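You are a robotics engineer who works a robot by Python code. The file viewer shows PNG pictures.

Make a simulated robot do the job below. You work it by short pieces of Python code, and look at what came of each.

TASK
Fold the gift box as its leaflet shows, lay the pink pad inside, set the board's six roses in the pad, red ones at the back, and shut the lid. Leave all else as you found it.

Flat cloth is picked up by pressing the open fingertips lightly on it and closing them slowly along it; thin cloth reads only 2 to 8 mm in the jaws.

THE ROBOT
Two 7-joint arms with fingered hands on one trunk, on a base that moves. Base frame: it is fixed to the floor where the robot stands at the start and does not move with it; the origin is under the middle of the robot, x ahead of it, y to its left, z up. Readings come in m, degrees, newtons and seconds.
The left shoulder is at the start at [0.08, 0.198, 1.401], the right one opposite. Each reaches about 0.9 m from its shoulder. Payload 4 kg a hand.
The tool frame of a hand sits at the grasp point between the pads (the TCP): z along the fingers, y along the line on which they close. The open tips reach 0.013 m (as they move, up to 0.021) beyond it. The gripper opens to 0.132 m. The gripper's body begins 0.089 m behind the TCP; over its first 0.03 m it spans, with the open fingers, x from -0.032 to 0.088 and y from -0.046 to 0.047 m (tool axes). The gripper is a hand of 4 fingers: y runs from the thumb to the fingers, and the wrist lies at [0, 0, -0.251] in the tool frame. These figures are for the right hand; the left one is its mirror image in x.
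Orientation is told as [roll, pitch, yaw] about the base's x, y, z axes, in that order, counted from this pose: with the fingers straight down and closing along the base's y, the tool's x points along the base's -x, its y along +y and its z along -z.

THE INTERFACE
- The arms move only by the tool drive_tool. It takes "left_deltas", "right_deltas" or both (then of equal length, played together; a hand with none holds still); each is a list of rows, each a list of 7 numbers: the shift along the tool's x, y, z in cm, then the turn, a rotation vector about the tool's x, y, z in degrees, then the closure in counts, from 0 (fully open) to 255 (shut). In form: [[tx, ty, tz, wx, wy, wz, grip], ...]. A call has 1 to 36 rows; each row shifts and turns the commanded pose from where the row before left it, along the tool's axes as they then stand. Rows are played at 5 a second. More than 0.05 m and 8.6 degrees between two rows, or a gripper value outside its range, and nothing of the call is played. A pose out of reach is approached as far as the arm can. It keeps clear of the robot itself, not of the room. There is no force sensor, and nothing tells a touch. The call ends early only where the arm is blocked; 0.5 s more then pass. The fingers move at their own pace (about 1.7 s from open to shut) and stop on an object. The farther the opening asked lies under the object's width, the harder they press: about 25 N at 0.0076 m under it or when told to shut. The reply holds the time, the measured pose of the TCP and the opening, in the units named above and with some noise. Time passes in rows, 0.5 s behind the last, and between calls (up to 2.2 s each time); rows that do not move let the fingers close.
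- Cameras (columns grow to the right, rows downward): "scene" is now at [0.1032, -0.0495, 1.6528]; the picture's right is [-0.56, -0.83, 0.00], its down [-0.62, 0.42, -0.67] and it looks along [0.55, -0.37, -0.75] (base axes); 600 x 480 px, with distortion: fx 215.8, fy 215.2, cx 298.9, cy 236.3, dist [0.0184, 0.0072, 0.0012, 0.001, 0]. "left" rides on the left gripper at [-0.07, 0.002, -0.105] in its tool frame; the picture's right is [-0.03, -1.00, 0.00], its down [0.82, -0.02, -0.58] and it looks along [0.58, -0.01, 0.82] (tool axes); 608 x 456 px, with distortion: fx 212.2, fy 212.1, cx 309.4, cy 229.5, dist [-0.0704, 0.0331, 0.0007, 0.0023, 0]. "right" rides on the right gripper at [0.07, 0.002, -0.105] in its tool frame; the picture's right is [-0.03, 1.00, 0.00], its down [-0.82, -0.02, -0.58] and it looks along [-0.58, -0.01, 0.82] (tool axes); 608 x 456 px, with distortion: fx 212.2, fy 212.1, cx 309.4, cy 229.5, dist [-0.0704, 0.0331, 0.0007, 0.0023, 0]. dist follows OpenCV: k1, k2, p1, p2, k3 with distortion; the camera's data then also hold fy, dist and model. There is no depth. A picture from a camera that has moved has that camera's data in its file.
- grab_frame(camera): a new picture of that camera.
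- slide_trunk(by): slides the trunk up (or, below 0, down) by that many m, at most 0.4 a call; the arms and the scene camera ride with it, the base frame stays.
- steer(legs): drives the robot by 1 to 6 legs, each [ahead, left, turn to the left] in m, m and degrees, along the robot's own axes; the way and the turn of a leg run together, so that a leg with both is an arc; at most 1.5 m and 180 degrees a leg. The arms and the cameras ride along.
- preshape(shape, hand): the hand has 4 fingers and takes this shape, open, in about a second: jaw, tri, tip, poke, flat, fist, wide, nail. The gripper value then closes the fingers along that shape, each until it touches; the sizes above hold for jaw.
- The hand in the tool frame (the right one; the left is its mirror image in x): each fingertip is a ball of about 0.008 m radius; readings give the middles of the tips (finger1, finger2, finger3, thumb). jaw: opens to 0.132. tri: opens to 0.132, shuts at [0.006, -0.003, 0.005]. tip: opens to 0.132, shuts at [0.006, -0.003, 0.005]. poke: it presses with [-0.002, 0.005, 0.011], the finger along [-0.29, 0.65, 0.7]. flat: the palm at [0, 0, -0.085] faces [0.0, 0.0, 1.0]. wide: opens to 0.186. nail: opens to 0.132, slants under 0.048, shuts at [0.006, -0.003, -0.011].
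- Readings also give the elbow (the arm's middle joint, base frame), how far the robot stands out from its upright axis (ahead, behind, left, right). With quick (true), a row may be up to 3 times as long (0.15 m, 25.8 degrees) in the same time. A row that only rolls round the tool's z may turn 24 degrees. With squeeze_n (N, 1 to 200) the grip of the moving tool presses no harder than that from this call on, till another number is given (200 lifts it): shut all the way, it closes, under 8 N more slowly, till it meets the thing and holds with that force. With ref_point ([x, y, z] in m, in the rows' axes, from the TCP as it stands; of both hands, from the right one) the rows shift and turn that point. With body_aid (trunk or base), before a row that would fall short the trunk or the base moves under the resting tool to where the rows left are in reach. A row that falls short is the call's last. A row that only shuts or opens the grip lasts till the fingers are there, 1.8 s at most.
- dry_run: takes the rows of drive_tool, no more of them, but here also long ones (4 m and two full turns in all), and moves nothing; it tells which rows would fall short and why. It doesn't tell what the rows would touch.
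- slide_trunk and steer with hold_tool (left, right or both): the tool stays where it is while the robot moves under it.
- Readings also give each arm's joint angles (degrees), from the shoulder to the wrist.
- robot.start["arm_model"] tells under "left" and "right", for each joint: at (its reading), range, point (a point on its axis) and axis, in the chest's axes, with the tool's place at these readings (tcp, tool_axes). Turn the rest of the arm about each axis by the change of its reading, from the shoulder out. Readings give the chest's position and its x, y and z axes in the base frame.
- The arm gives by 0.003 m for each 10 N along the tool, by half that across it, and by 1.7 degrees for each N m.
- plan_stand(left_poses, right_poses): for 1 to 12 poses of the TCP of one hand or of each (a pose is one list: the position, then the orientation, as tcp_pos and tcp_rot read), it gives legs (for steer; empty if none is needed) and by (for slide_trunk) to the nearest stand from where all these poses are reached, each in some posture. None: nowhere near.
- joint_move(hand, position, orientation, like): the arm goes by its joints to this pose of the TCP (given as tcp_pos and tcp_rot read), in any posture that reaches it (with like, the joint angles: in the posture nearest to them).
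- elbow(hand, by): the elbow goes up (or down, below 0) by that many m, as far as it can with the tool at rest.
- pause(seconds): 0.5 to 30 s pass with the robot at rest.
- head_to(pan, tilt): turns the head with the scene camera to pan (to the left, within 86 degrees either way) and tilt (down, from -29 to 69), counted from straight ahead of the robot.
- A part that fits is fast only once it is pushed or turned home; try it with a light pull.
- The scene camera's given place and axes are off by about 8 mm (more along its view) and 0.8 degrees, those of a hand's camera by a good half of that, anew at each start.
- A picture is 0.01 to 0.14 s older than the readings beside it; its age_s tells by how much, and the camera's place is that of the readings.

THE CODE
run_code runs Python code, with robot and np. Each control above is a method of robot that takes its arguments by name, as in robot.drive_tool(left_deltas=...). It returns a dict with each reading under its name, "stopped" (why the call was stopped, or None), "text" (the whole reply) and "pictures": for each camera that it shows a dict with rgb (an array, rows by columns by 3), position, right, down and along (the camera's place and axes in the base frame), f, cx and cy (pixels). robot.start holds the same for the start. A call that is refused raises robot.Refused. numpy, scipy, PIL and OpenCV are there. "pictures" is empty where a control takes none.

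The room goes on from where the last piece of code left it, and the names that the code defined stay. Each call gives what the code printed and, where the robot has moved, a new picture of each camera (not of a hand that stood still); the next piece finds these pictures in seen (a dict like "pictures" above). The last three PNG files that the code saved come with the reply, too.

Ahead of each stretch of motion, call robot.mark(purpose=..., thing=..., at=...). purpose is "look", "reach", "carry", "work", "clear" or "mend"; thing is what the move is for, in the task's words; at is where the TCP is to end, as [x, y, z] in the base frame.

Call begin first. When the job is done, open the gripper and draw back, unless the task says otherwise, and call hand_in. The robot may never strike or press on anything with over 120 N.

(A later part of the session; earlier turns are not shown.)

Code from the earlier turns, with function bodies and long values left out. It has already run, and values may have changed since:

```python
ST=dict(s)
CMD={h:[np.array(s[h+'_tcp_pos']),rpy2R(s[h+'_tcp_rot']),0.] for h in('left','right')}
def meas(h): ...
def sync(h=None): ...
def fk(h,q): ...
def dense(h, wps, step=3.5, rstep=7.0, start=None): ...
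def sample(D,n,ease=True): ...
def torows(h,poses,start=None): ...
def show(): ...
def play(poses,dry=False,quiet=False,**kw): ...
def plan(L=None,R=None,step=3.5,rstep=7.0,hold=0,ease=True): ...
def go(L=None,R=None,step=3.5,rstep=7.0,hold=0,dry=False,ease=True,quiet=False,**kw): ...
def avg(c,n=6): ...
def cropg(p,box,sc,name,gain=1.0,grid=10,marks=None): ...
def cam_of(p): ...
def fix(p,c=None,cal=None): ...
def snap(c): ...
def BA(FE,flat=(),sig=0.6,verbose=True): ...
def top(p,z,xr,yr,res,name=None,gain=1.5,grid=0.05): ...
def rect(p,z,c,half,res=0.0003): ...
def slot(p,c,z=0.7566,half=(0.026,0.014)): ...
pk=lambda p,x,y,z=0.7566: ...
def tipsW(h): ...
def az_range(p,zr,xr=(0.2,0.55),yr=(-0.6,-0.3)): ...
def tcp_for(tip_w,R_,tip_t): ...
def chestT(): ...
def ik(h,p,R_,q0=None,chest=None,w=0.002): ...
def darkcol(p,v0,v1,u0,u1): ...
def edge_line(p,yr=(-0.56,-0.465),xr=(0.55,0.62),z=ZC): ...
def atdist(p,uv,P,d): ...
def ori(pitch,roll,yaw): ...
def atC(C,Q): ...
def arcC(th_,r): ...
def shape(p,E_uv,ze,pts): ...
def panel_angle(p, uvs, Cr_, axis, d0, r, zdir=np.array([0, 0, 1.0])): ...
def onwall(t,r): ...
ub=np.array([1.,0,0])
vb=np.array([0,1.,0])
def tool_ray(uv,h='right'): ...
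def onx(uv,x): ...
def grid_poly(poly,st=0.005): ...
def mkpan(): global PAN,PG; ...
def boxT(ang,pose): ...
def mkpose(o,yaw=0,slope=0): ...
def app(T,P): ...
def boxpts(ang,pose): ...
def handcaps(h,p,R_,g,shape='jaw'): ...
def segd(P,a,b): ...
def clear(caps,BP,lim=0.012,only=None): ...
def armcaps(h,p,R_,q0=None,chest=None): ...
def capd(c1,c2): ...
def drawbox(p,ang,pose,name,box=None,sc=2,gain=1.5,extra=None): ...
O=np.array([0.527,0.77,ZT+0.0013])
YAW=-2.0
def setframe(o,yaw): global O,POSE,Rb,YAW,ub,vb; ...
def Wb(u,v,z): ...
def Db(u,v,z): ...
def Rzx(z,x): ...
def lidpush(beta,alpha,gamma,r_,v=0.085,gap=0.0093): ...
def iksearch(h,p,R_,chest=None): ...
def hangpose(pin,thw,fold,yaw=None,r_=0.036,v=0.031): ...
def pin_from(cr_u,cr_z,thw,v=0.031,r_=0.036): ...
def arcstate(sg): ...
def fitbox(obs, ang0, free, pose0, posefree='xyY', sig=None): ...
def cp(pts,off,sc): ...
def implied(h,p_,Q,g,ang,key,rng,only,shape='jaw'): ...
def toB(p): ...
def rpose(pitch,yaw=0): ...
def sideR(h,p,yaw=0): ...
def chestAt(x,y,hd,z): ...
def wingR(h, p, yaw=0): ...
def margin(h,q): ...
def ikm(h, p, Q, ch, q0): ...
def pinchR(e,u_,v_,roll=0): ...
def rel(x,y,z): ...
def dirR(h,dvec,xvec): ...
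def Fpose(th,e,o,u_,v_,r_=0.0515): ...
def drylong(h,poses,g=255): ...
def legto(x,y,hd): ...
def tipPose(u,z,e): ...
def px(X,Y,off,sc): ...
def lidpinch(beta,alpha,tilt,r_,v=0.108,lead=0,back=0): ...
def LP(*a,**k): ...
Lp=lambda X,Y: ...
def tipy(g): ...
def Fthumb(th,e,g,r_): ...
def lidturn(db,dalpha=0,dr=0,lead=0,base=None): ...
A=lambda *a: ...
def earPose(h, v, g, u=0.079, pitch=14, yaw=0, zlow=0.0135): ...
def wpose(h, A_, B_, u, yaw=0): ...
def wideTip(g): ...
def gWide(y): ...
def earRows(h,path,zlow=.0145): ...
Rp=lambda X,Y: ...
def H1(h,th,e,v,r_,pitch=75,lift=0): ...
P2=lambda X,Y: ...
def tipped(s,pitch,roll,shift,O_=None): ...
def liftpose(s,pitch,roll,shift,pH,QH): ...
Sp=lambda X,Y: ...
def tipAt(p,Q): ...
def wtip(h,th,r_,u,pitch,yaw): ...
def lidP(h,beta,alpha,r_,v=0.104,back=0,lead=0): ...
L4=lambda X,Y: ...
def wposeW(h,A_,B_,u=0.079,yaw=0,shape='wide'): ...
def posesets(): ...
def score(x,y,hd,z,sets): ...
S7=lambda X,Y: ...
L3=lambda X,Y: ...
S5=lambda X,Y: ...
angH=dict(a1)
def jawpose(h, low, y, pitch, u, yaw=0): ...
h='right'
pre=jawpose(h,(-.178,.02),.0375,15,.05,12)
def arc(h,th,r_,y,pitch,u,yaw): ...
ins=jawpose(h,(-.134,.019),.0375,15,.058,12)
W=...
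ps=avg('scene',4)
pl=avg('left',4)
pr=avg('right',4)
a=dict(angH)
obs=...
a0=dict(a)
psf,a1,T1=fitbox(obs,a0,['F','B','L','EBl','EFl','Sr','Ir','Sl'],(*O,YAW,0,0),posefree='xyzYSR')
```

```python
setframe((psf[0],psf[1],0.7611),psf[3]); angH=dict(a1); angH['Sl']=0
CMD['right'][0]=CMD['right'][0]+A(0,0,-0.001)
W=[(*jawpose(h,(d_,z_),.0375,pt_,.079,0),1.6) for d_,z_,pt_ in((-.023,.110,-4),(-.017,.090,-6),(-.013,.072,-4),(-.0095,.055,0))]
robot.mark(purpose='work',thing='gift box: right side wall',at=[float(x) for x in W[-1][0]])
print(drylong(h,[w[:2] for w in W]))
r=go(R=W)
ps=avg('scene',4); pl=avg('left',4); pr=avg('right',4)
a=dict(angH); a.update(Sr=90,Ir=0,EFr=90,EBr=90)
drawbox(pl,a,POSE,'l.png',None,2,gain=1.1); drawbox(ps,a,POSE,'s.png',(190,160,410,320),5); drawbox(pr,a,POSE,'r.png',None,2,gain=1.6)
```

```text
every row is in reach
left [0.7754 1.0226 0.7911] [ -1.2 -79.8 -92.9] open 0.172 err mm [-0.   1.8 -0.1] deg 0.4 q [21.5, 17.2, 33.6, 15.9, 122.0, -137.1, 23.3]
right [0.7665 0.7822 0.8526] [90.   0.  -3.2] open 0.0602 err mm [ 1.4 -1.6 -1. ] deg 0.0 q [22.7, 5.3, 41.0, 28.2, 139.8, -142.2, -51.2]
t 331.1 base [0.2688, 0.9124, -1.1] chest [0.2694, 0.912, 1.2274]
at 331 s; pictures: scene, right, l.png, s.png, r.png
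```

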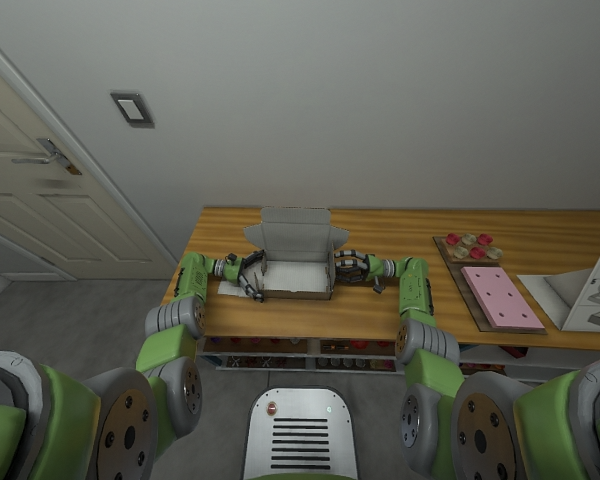

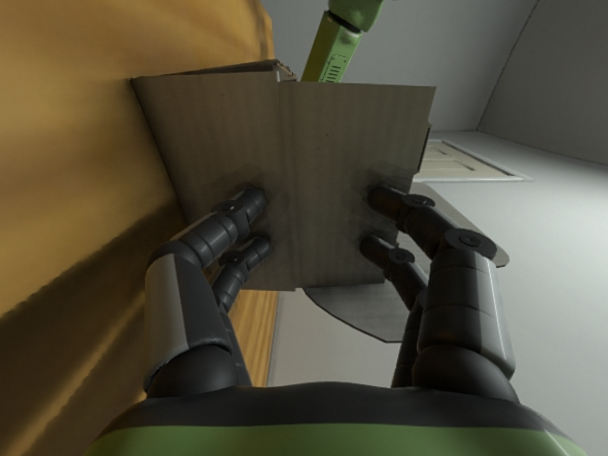

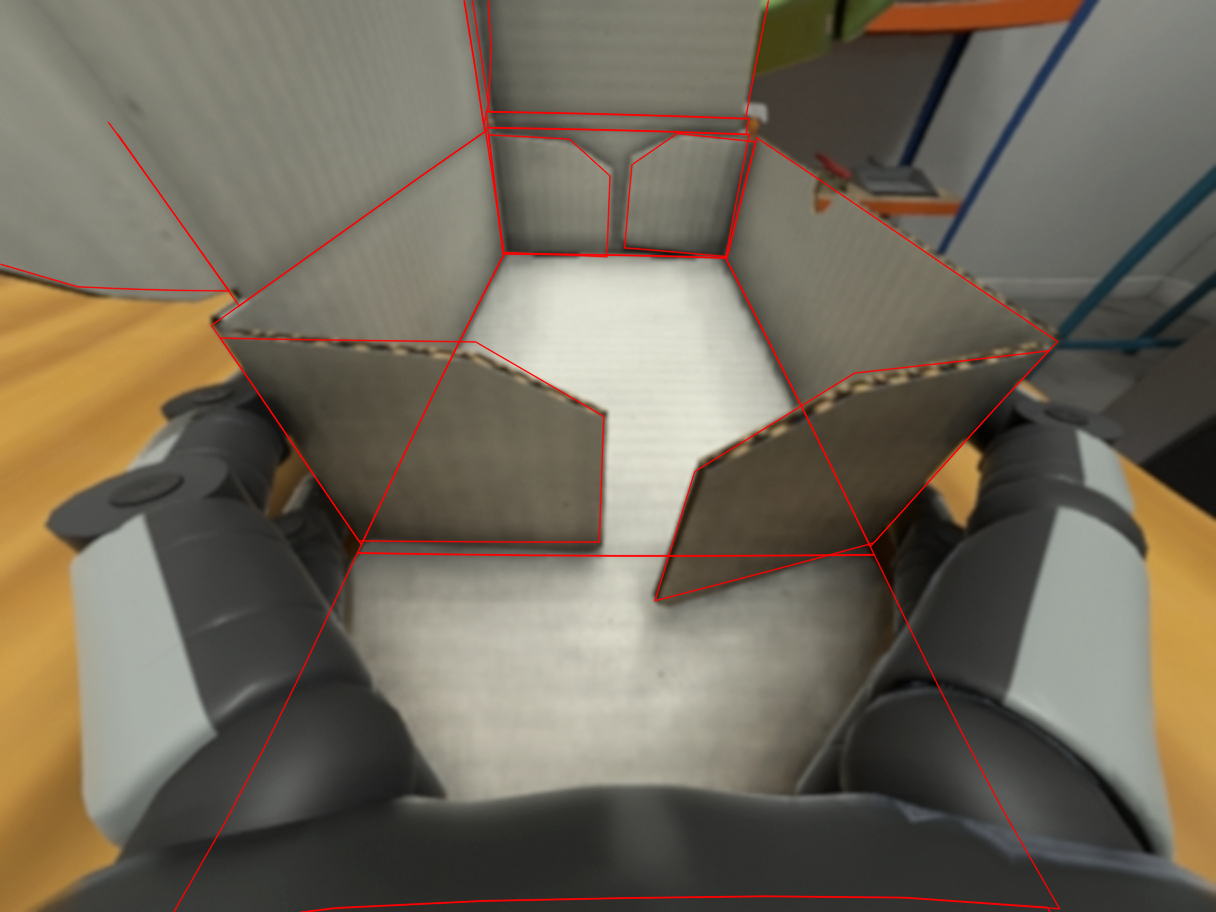

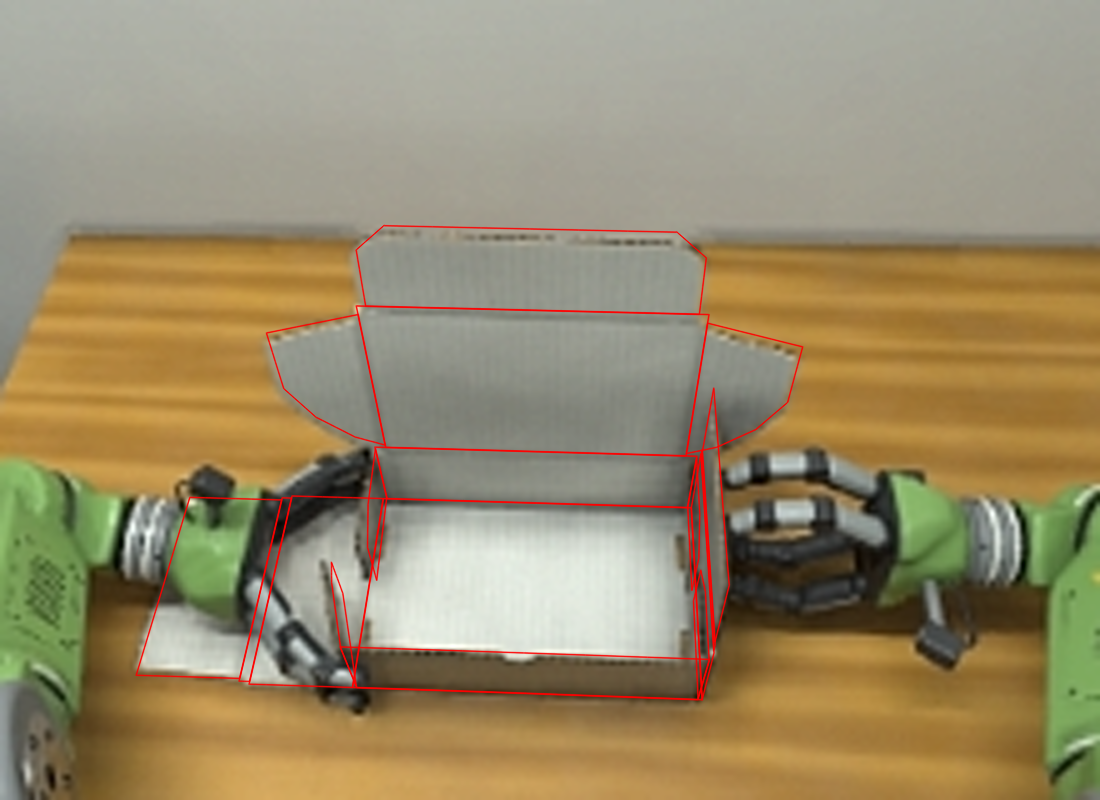

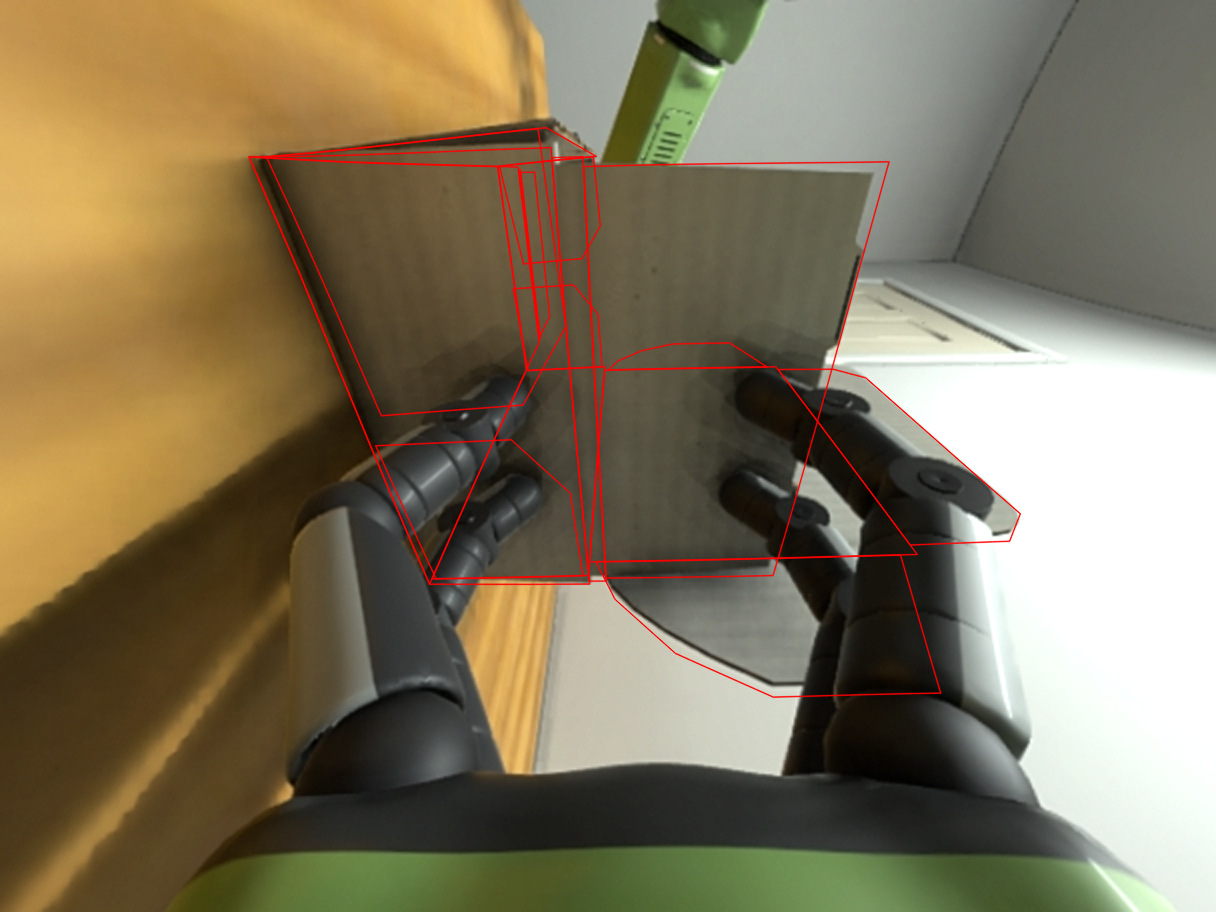

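```python
def rollpose(h,psi,s_=0.05,pitch=None,Az=0.055,u=.079,off=0.009,shape='wide',dd=0):
    a=np.radians(psi); c2=A(.0075*np.sin(a/2),.073+.0075*np.cos(a/2)); B_=c2+s_*A(np.sin(a),np.cos(a))+off*A(-np.cos(a),np.sin(a))
    if pitch is not None: Az=B_[1]-(B_[0]+off)/np.tan(np.radians(pitch))
    return wposeW(h,(-off+dd,Az),B_+A(dd,0),u,0,shape)
W1=[rollpose(h,x) for x in(15,30,45,60,75,90)]+[rollpose(h,105,pitch=72),rollpose(h,120,pitch=79)]
W2=[rollpose(h,135,.049,83),rollpose(h,150,.046,85),rollpose(h,165,.043,85),rollpose(h,180,.041,85)]
for psi,w in zip(range(15,181,15),W1+W2):
    a=dict(angH); a.update(Sr=90,Rr=psi/2,Ir=psi/2,EFr=90,EBr=90,F=89,L=1); print(psi,toB(w[0]).round(3),round(w[2]),clear(handcaps(h,*w,'wide'),boxpts(a,POSE),lim=.008))
print(drylong(h,[w[:2] for w in W1+W2]))
robot.mark(purpose='work',thing='gift box: roll the right inner panel over the ears',at=[float(x) for x in W1[-1][0]])
pL,QL,_=CMD['left']
pl_=plan(R=W1,step=2.0,rstep=7); n=len(pl_['right']); pl_['left']=[(pL+0.0008*ub,QL,22)]*n
r=play(pl_)
ps=avg('scene',4); pl=avg('left',4); pr=avg('right',4); print(ST['right_fingertips'])
a=dict(angH); a.update(Sr=90,Rr=60,Ir=60,EFr=90,EBr=90,F=89)
drawbox(pl,a,POSE,'l.png',None,2,gain=1.1); drawbox(ps,a,POSE,'s.png',(190,160,410,320),5); drawbox(pr,a,POSE,'r.png',None,2,gain=1.4)
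```

```text
15 [ 0.079 -0.129  0.094] 168 {'Sr': (5.8, '+t3'), 'Ir': (5.8, '-f3')}
30 [ 0.079 -0.122  0.093] 167 {'Sr': (5.7, '+t3'), 'Ir': (5.9, '-f3')}
45 [ 0.079 -0.115  0.091] 167 {'Sr': (5.3, '+t3'), 'Ir': (5.8, '+f3')}
60 [ 0.079 -0.109  0.087] 169 {'EFr': (7.8, '+t3'), 'EBr': (7.7, '-t3'), 'Sr': (4.7, '+t3'), 'Ir': (5.6, '-f3')}
75 [ 0.079 -0.104  0.082] 171 {'EFr': (7.0, '+t3'), 'EBr': (6.9, '-t3'), 'Sr': (4.0, '+t3'), 'Ir': (5.4, '-f3')}
90 [ 0.079 -0.101  0.076] 175 {'EFr': (6.1, '+t3'), 'EBr': (6.1, '-t3'), 'Sr': (3.1, '+t3'), 'Ir': (5.0, '-f3')}
105 [ 0.079 -0.1    0.067] 180 {'EFr': (5.3, '+t3'), 'EBr': (5.4, '-t3'), 'Sr': (2.4, '+t3'), 'Ir': (4.6, '-f3')}
120 [ 0.079 -0.1    0.058] 186 {'EFr': (4.7, '+t3'), 'EBr': (4.8, '-t3'), 'Sr': (1.8, '+t3'), 'Ir': (4.1, '+f3')}
135 [ 0.079 -0.103  0.049] 195 {'EFr': (4.5, '+t3'), 'EBr': (4.4, '-t3'), 'Sr': (1.5, '+t3'), 'Ir': (3.4, '+f3')}
150 [ 0.079 -0.108  0.043] 209 {'EFr': (4.5, '+t3'), 'EBr': (4.4, '-t3'), 'Sr': (1.2, '+t3'), 'Ir': (2.3, '-f3')}
165 [ 0.079 -0.113  0.038] 223 {'EFr': (4.5, '+t3'), 'EBr': (4.4, '-t3'), 'Sr': (1.3, '+t3'), 'Ir': (1.8, '+f3')}
180 [ 0.079 -0.119  0.036] 238 {'EFr': (4.3, '+t3'), 'EBr': (4.4, '-t3'), 'Sr': (1.5, '+t3'), 'Ir': (1.3, '+f3')}
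every row is in reach
left [0.7773 1.0229 0.789 ] [ -1.2 -79.8 -93. ] open 0.1694 err mm [ 1.1  2.1 -2.2] deg 0.3 q [21.4, 17.7, 33.2, 15.7, 121.9, -137.1, 23.2]
right [0.7684 0.8206 0.8211] [10.8 -0.2 -3.6] open 0.0516 err mm [1.3 0.7 1.7] deg 0.5 q [-9.3, -10.3, 63.7, 57.7, 64.1, -138.7, -21.7]
t 334.2 base [0.2687, 0.9124, -1.1] chest [0.2697, 0.9141, 1.2274]
[[0.0181, 0.0337, 0.0061], [-0.0178, 0.0334, 0.0049], [-0.0175, -0.0339, 0.0064], [0.0191, -0.0347, 0.0051]]
at 334 s; pictures: scene, right, l.png, s.png, r.png
```

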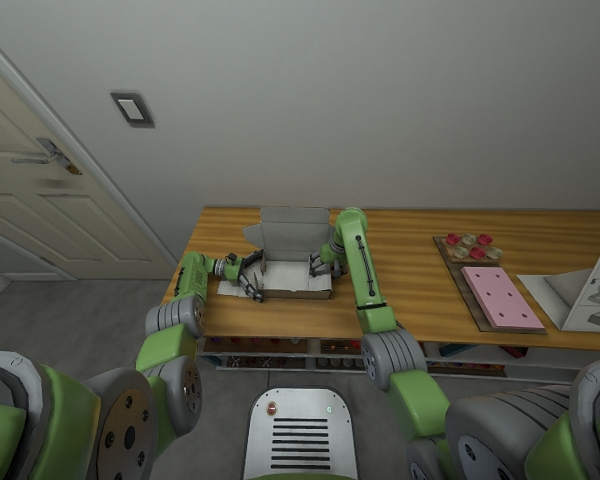

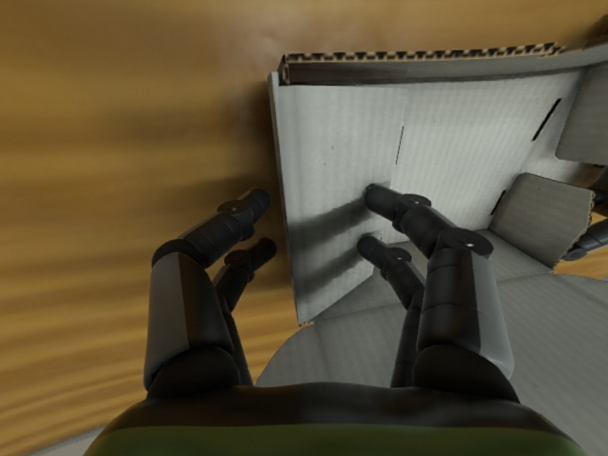

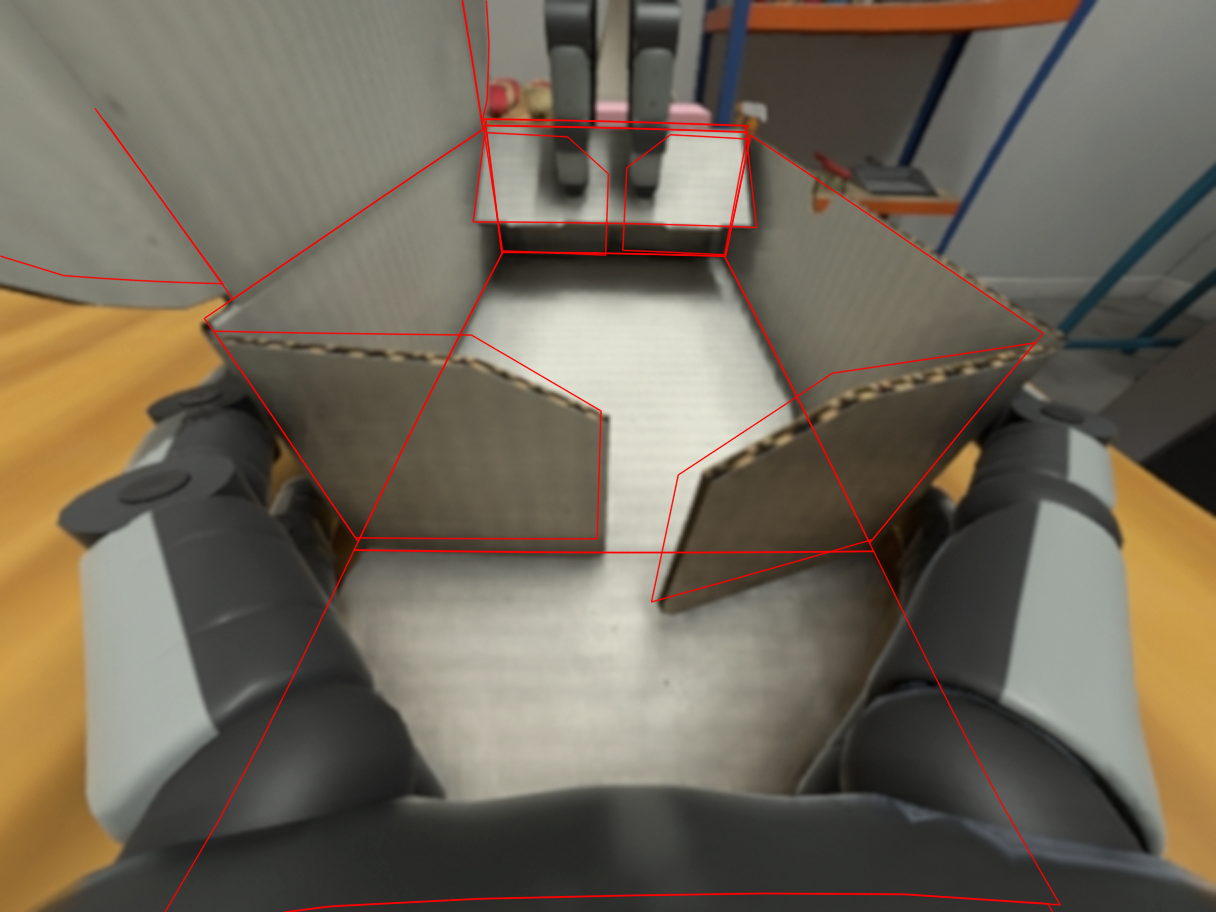

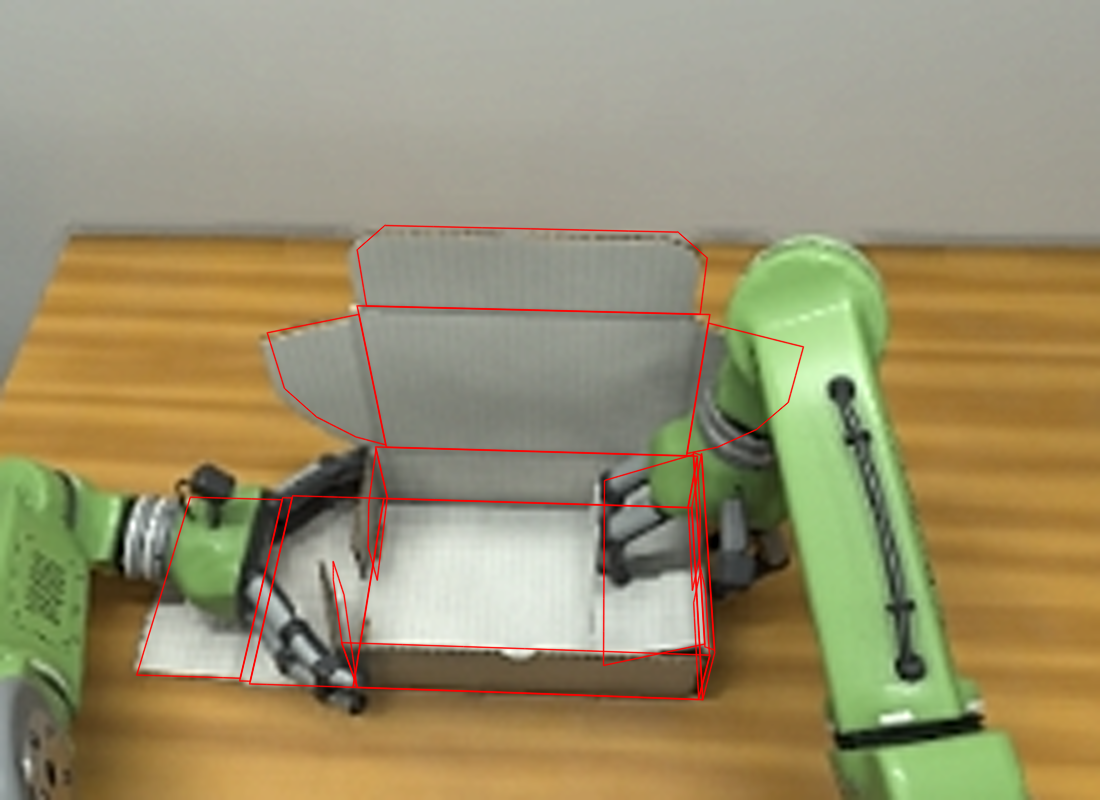

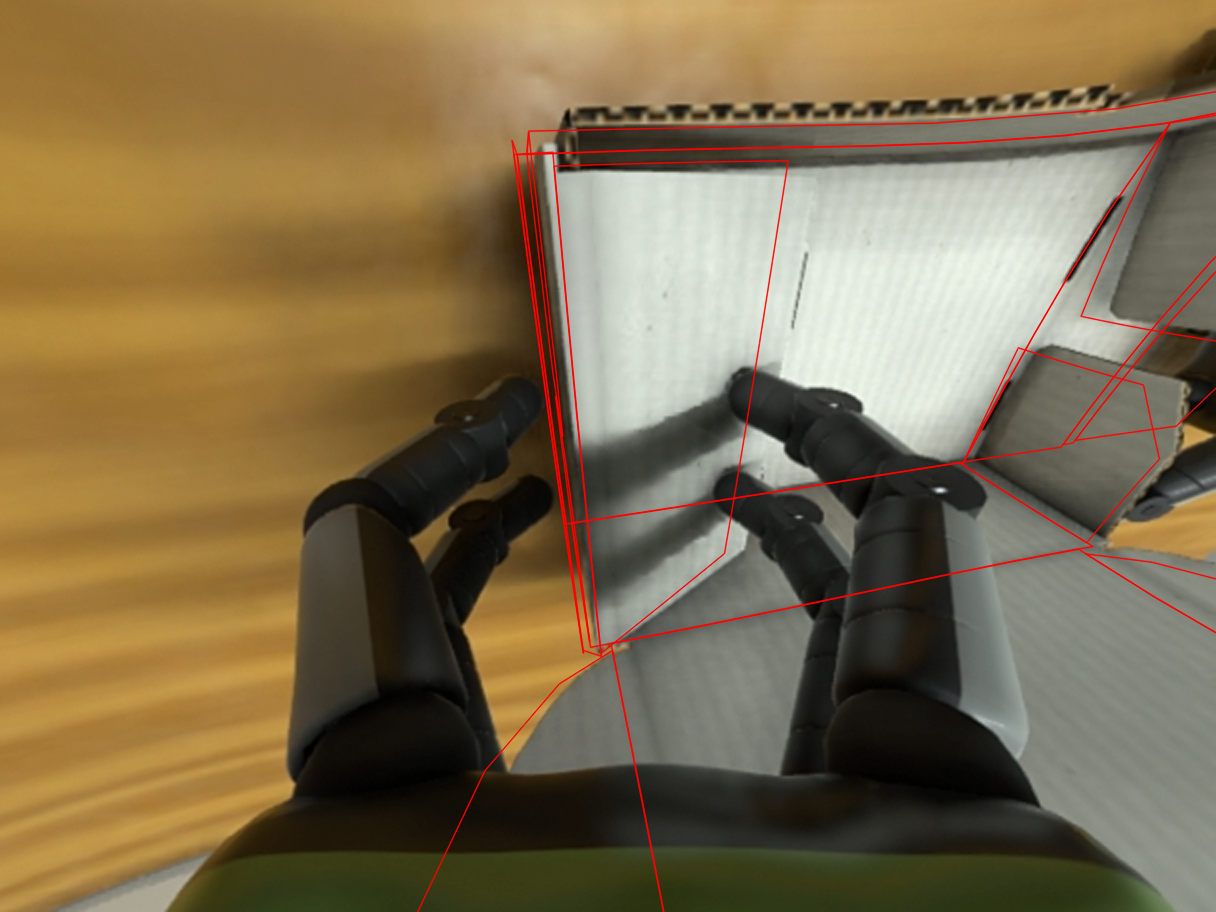

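```python
dd=.0045
W2=[rollpose(h,135,.049,83,dd=dd),rollpose(h,150,.046,85,dd=dd),rollpose(h,165,.043,85,dd=dd),rollpose(h,180,.041,85,dd=dd)]
W2=[(*w,1.2) for w in W2]+[(None,None,255)]
robot.mark(purpose='work',thing='gift box: lock the right inner panel',at=[float(x) for x in W2[-2][0]])
r=go(R=W2,hold=3)
ps=avg('scene',4); pl=avg('left',4); pr=avg('right',4); print(ST['right_fingertips'])
cropg(pl,(220,30,400,170),7,'l.png',1.3,grid=1000); cropg(pr,(150,0,500,380),3,'r.png',1.4,grid=1000); cropg(ps,(205,180,385,310),6,'s.png',1.5,grid=1000)
```

```text
left [0.7774 1.0232 0.7891] [ -1.2 -79.8 -93. ] open 0.17 err mm [ 1.2  2.4 -2.1] deg 0.3 q [21.4, 17.7, 33.2, 15.7, 121.9, -137.1, 23.2]
right [0.7675 0.8052 0.7967] [ 4.9  0.1 -3.7] open 0.0163 err mm [ 1.2 -0.9 -0.3] deg 0.6 q [-10.7, -9.0, 60.0, 57.8, 57.1, -137.3, -23.3]
t 337.4 base [0.2688, 0.9124, -1.1] chest [0.27, 0.914, 1.2275]
[[0.0179, 0.0143, 0.001], [-0.0178, 0.0151, 0.0023], [-0.0179, -0.0055, 0.001], [0.0189, -0.0051, 0.0008]]
at 338 s; pictures: scene, right, l.png, r.png, s.png
```

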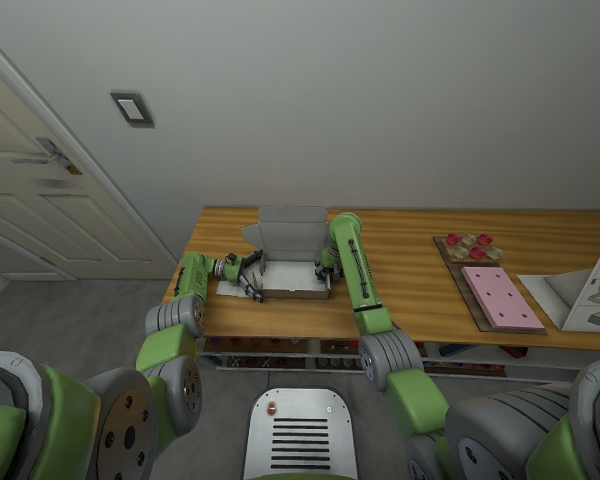

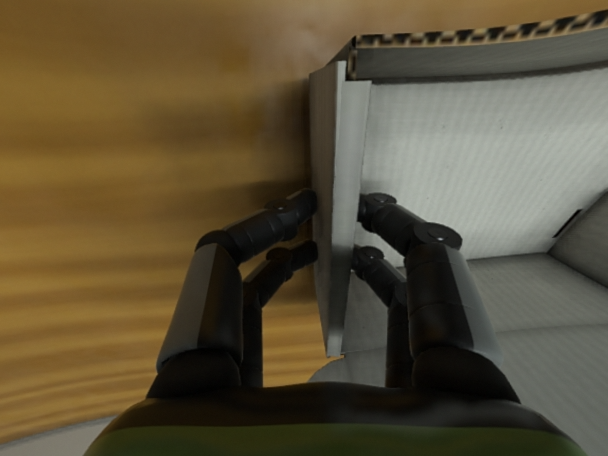

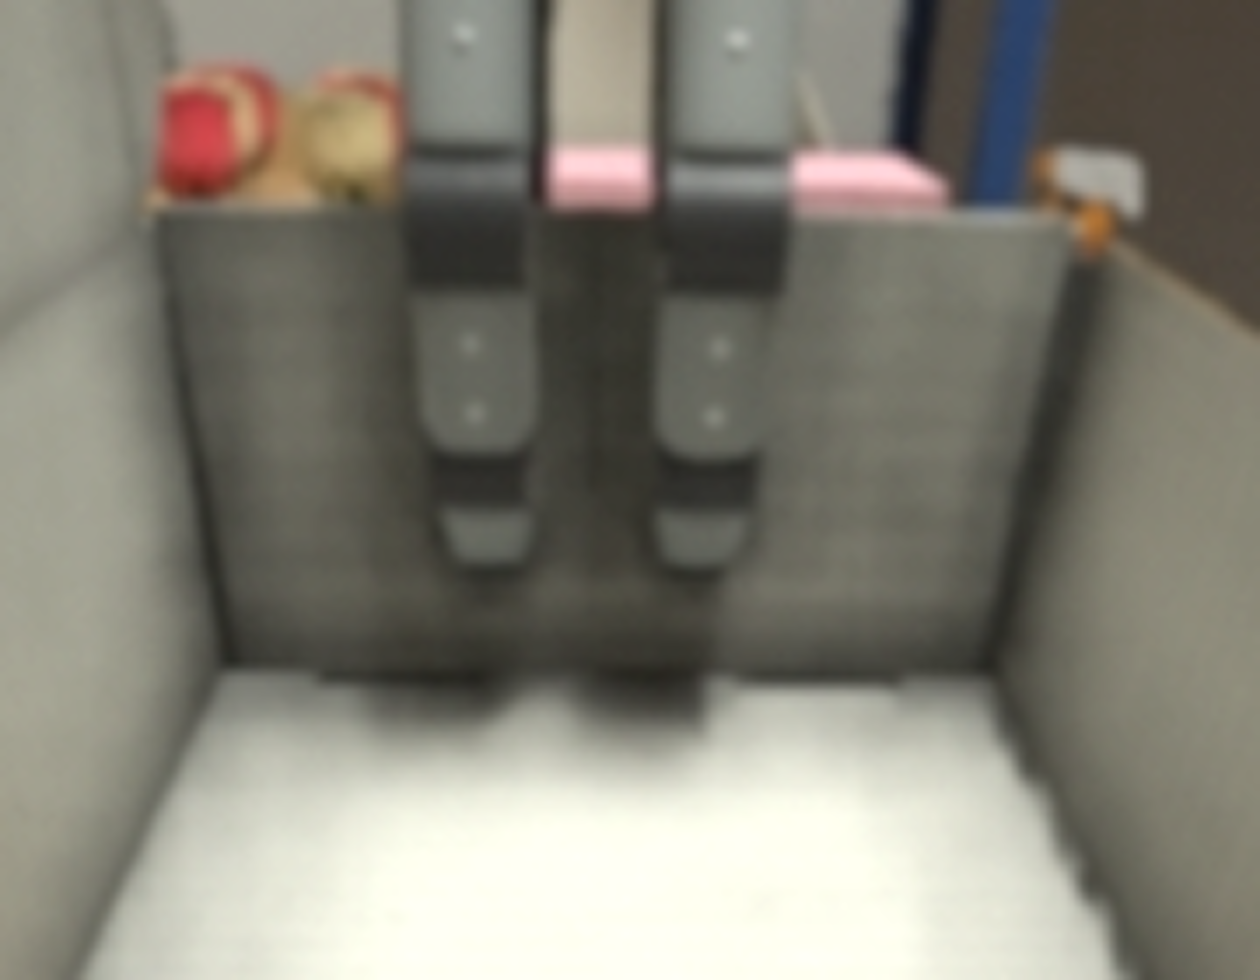

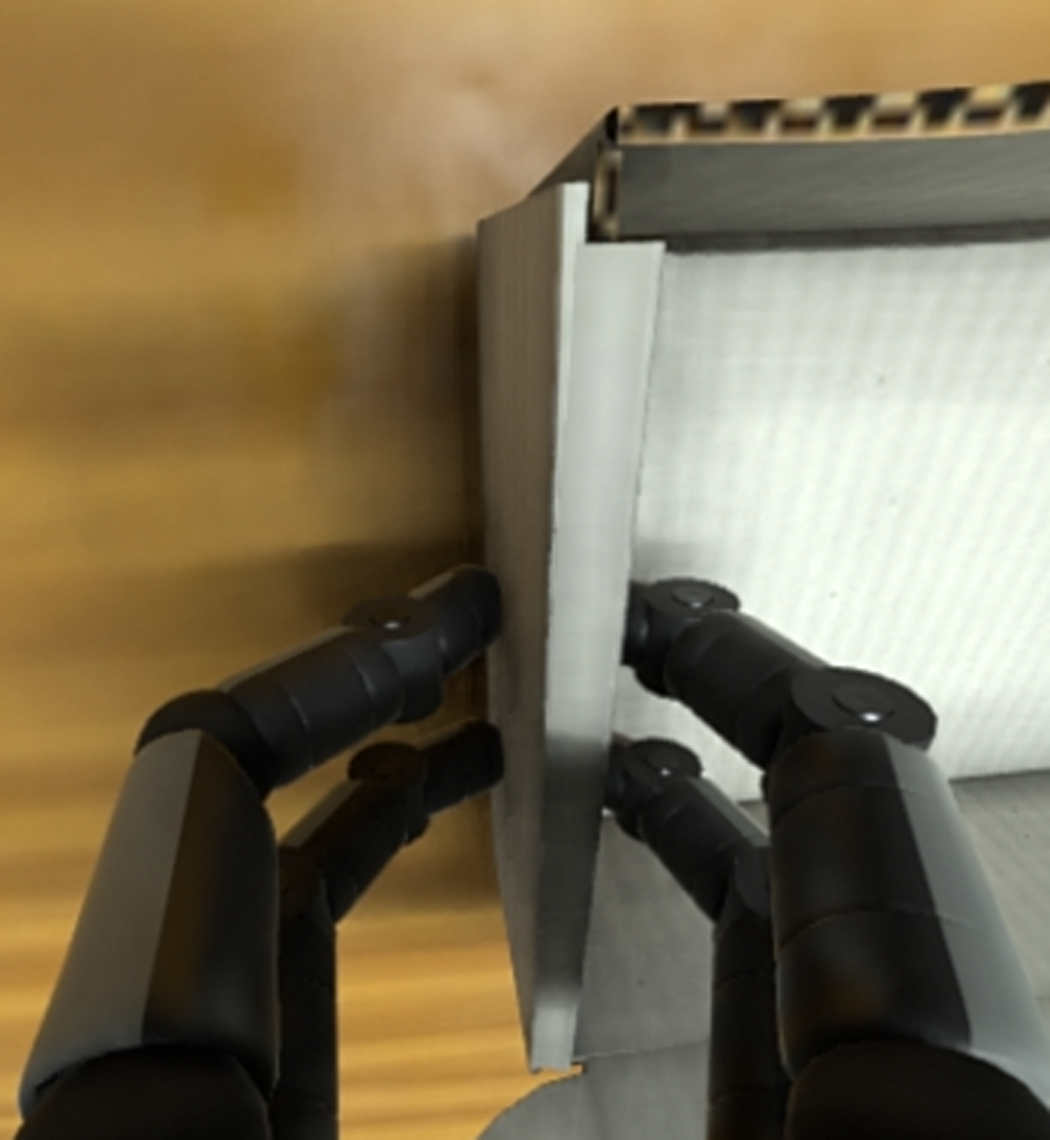

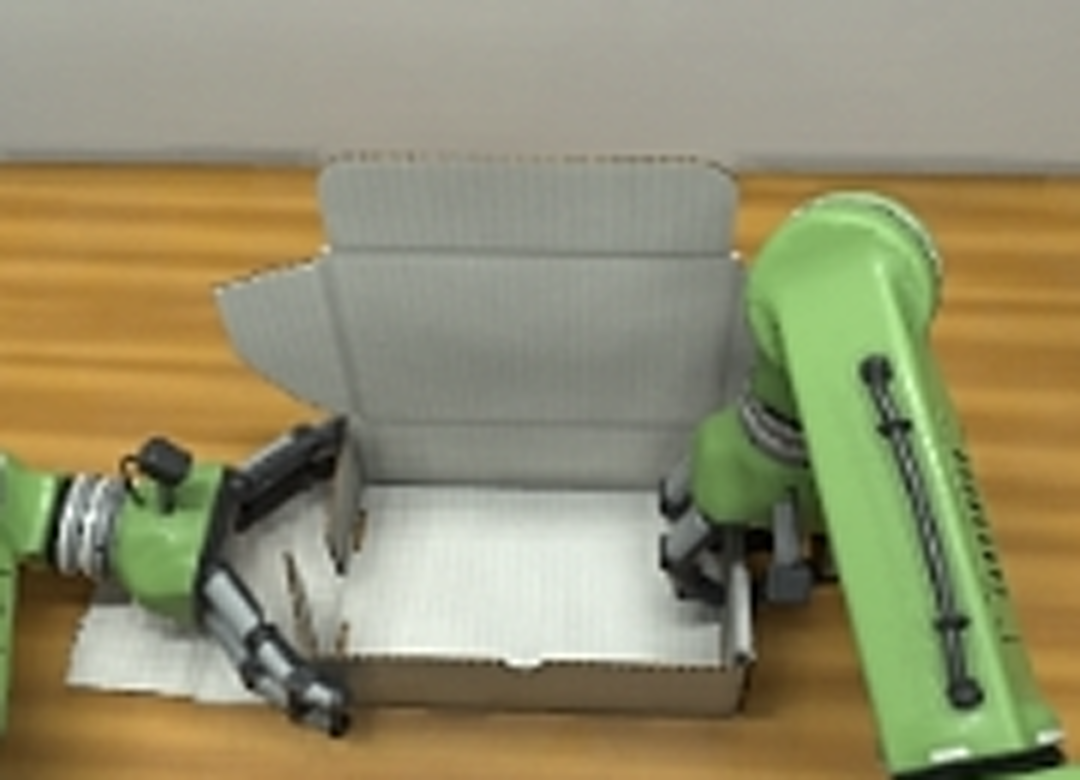

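```python
h='left'
def nearpose(un,vn,yaw=-8,pitch=10,zlow=.014,g=0):
    p_,Q_=earPose('left',.1,g,.079,pitch,yaw,zlow); y,z_=wideTip(g)
    tips=[toB(p_+Q_@A(sx*.018,sy*y,z_)) for sx in(1,-1) for sy in(1,-1)]
    t=min([t for t in tips if t[2]>zlow+.015],key=lambda t:t[0])
    return p_+(un-t[0])*ub+(vn-t[1])*vb,Q_,g
p,Q,g=CMD[h]
W=[(p,Q,0),(*earPose(h,.146,0,.079,10,-2,.014),0,1.6),(*nearpose(.006,.149),1.6)]
robot.mark(purpose='reach',thing='gift box: front left ear',at=[float(x) for x in W[-1][0]])
r=go(L=W)
ps=avg('scene',4); pl=avg('left',4); pr=avg('right',4); print(ST['right_fingertips'])
cropg(pl,(100,0,560,330),3,'l.png',1.1,grid=1000); cropg(pr,(150,0,608,380),3,'r.png',1.4,grid=1000); cropg(ps,(205,180,385,310),7,'s.png',1.5,grid=1000)
```

```text
left [0.8098 1.075  0.7895] [ -0.8 -79.6 -84.5] open 0.1855 err mm [ 0.5  2.2 -1.2] deg 0.4 q [27.5, 24.1, 26.4, 15.6, 119.9, -132.3, 20.2]
right [0.7677 0.8054 0.7962] [ 4.9  0.3 -3.6] open 0.0134 err mm [ 1.4 -0.7 -0.8] deg 0.5 q [-10.7, -9.1, 60.4, 57.6, 57.4, -137.8, -23.1]
t 339.8 base [0.2687, 0.9124, -1.1] chest [0.2702, 0.9137, 1.2253]
[[0.0176, 0.0148, 0.0019], [-0.0178, 0.0151, 0.0023], [-0.0183, -0.0038, 0.0021], [0.0192, -0.0051, 0.0016]]
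at 340 s; pictures: scene, left, l.png, r.png, s.png
```

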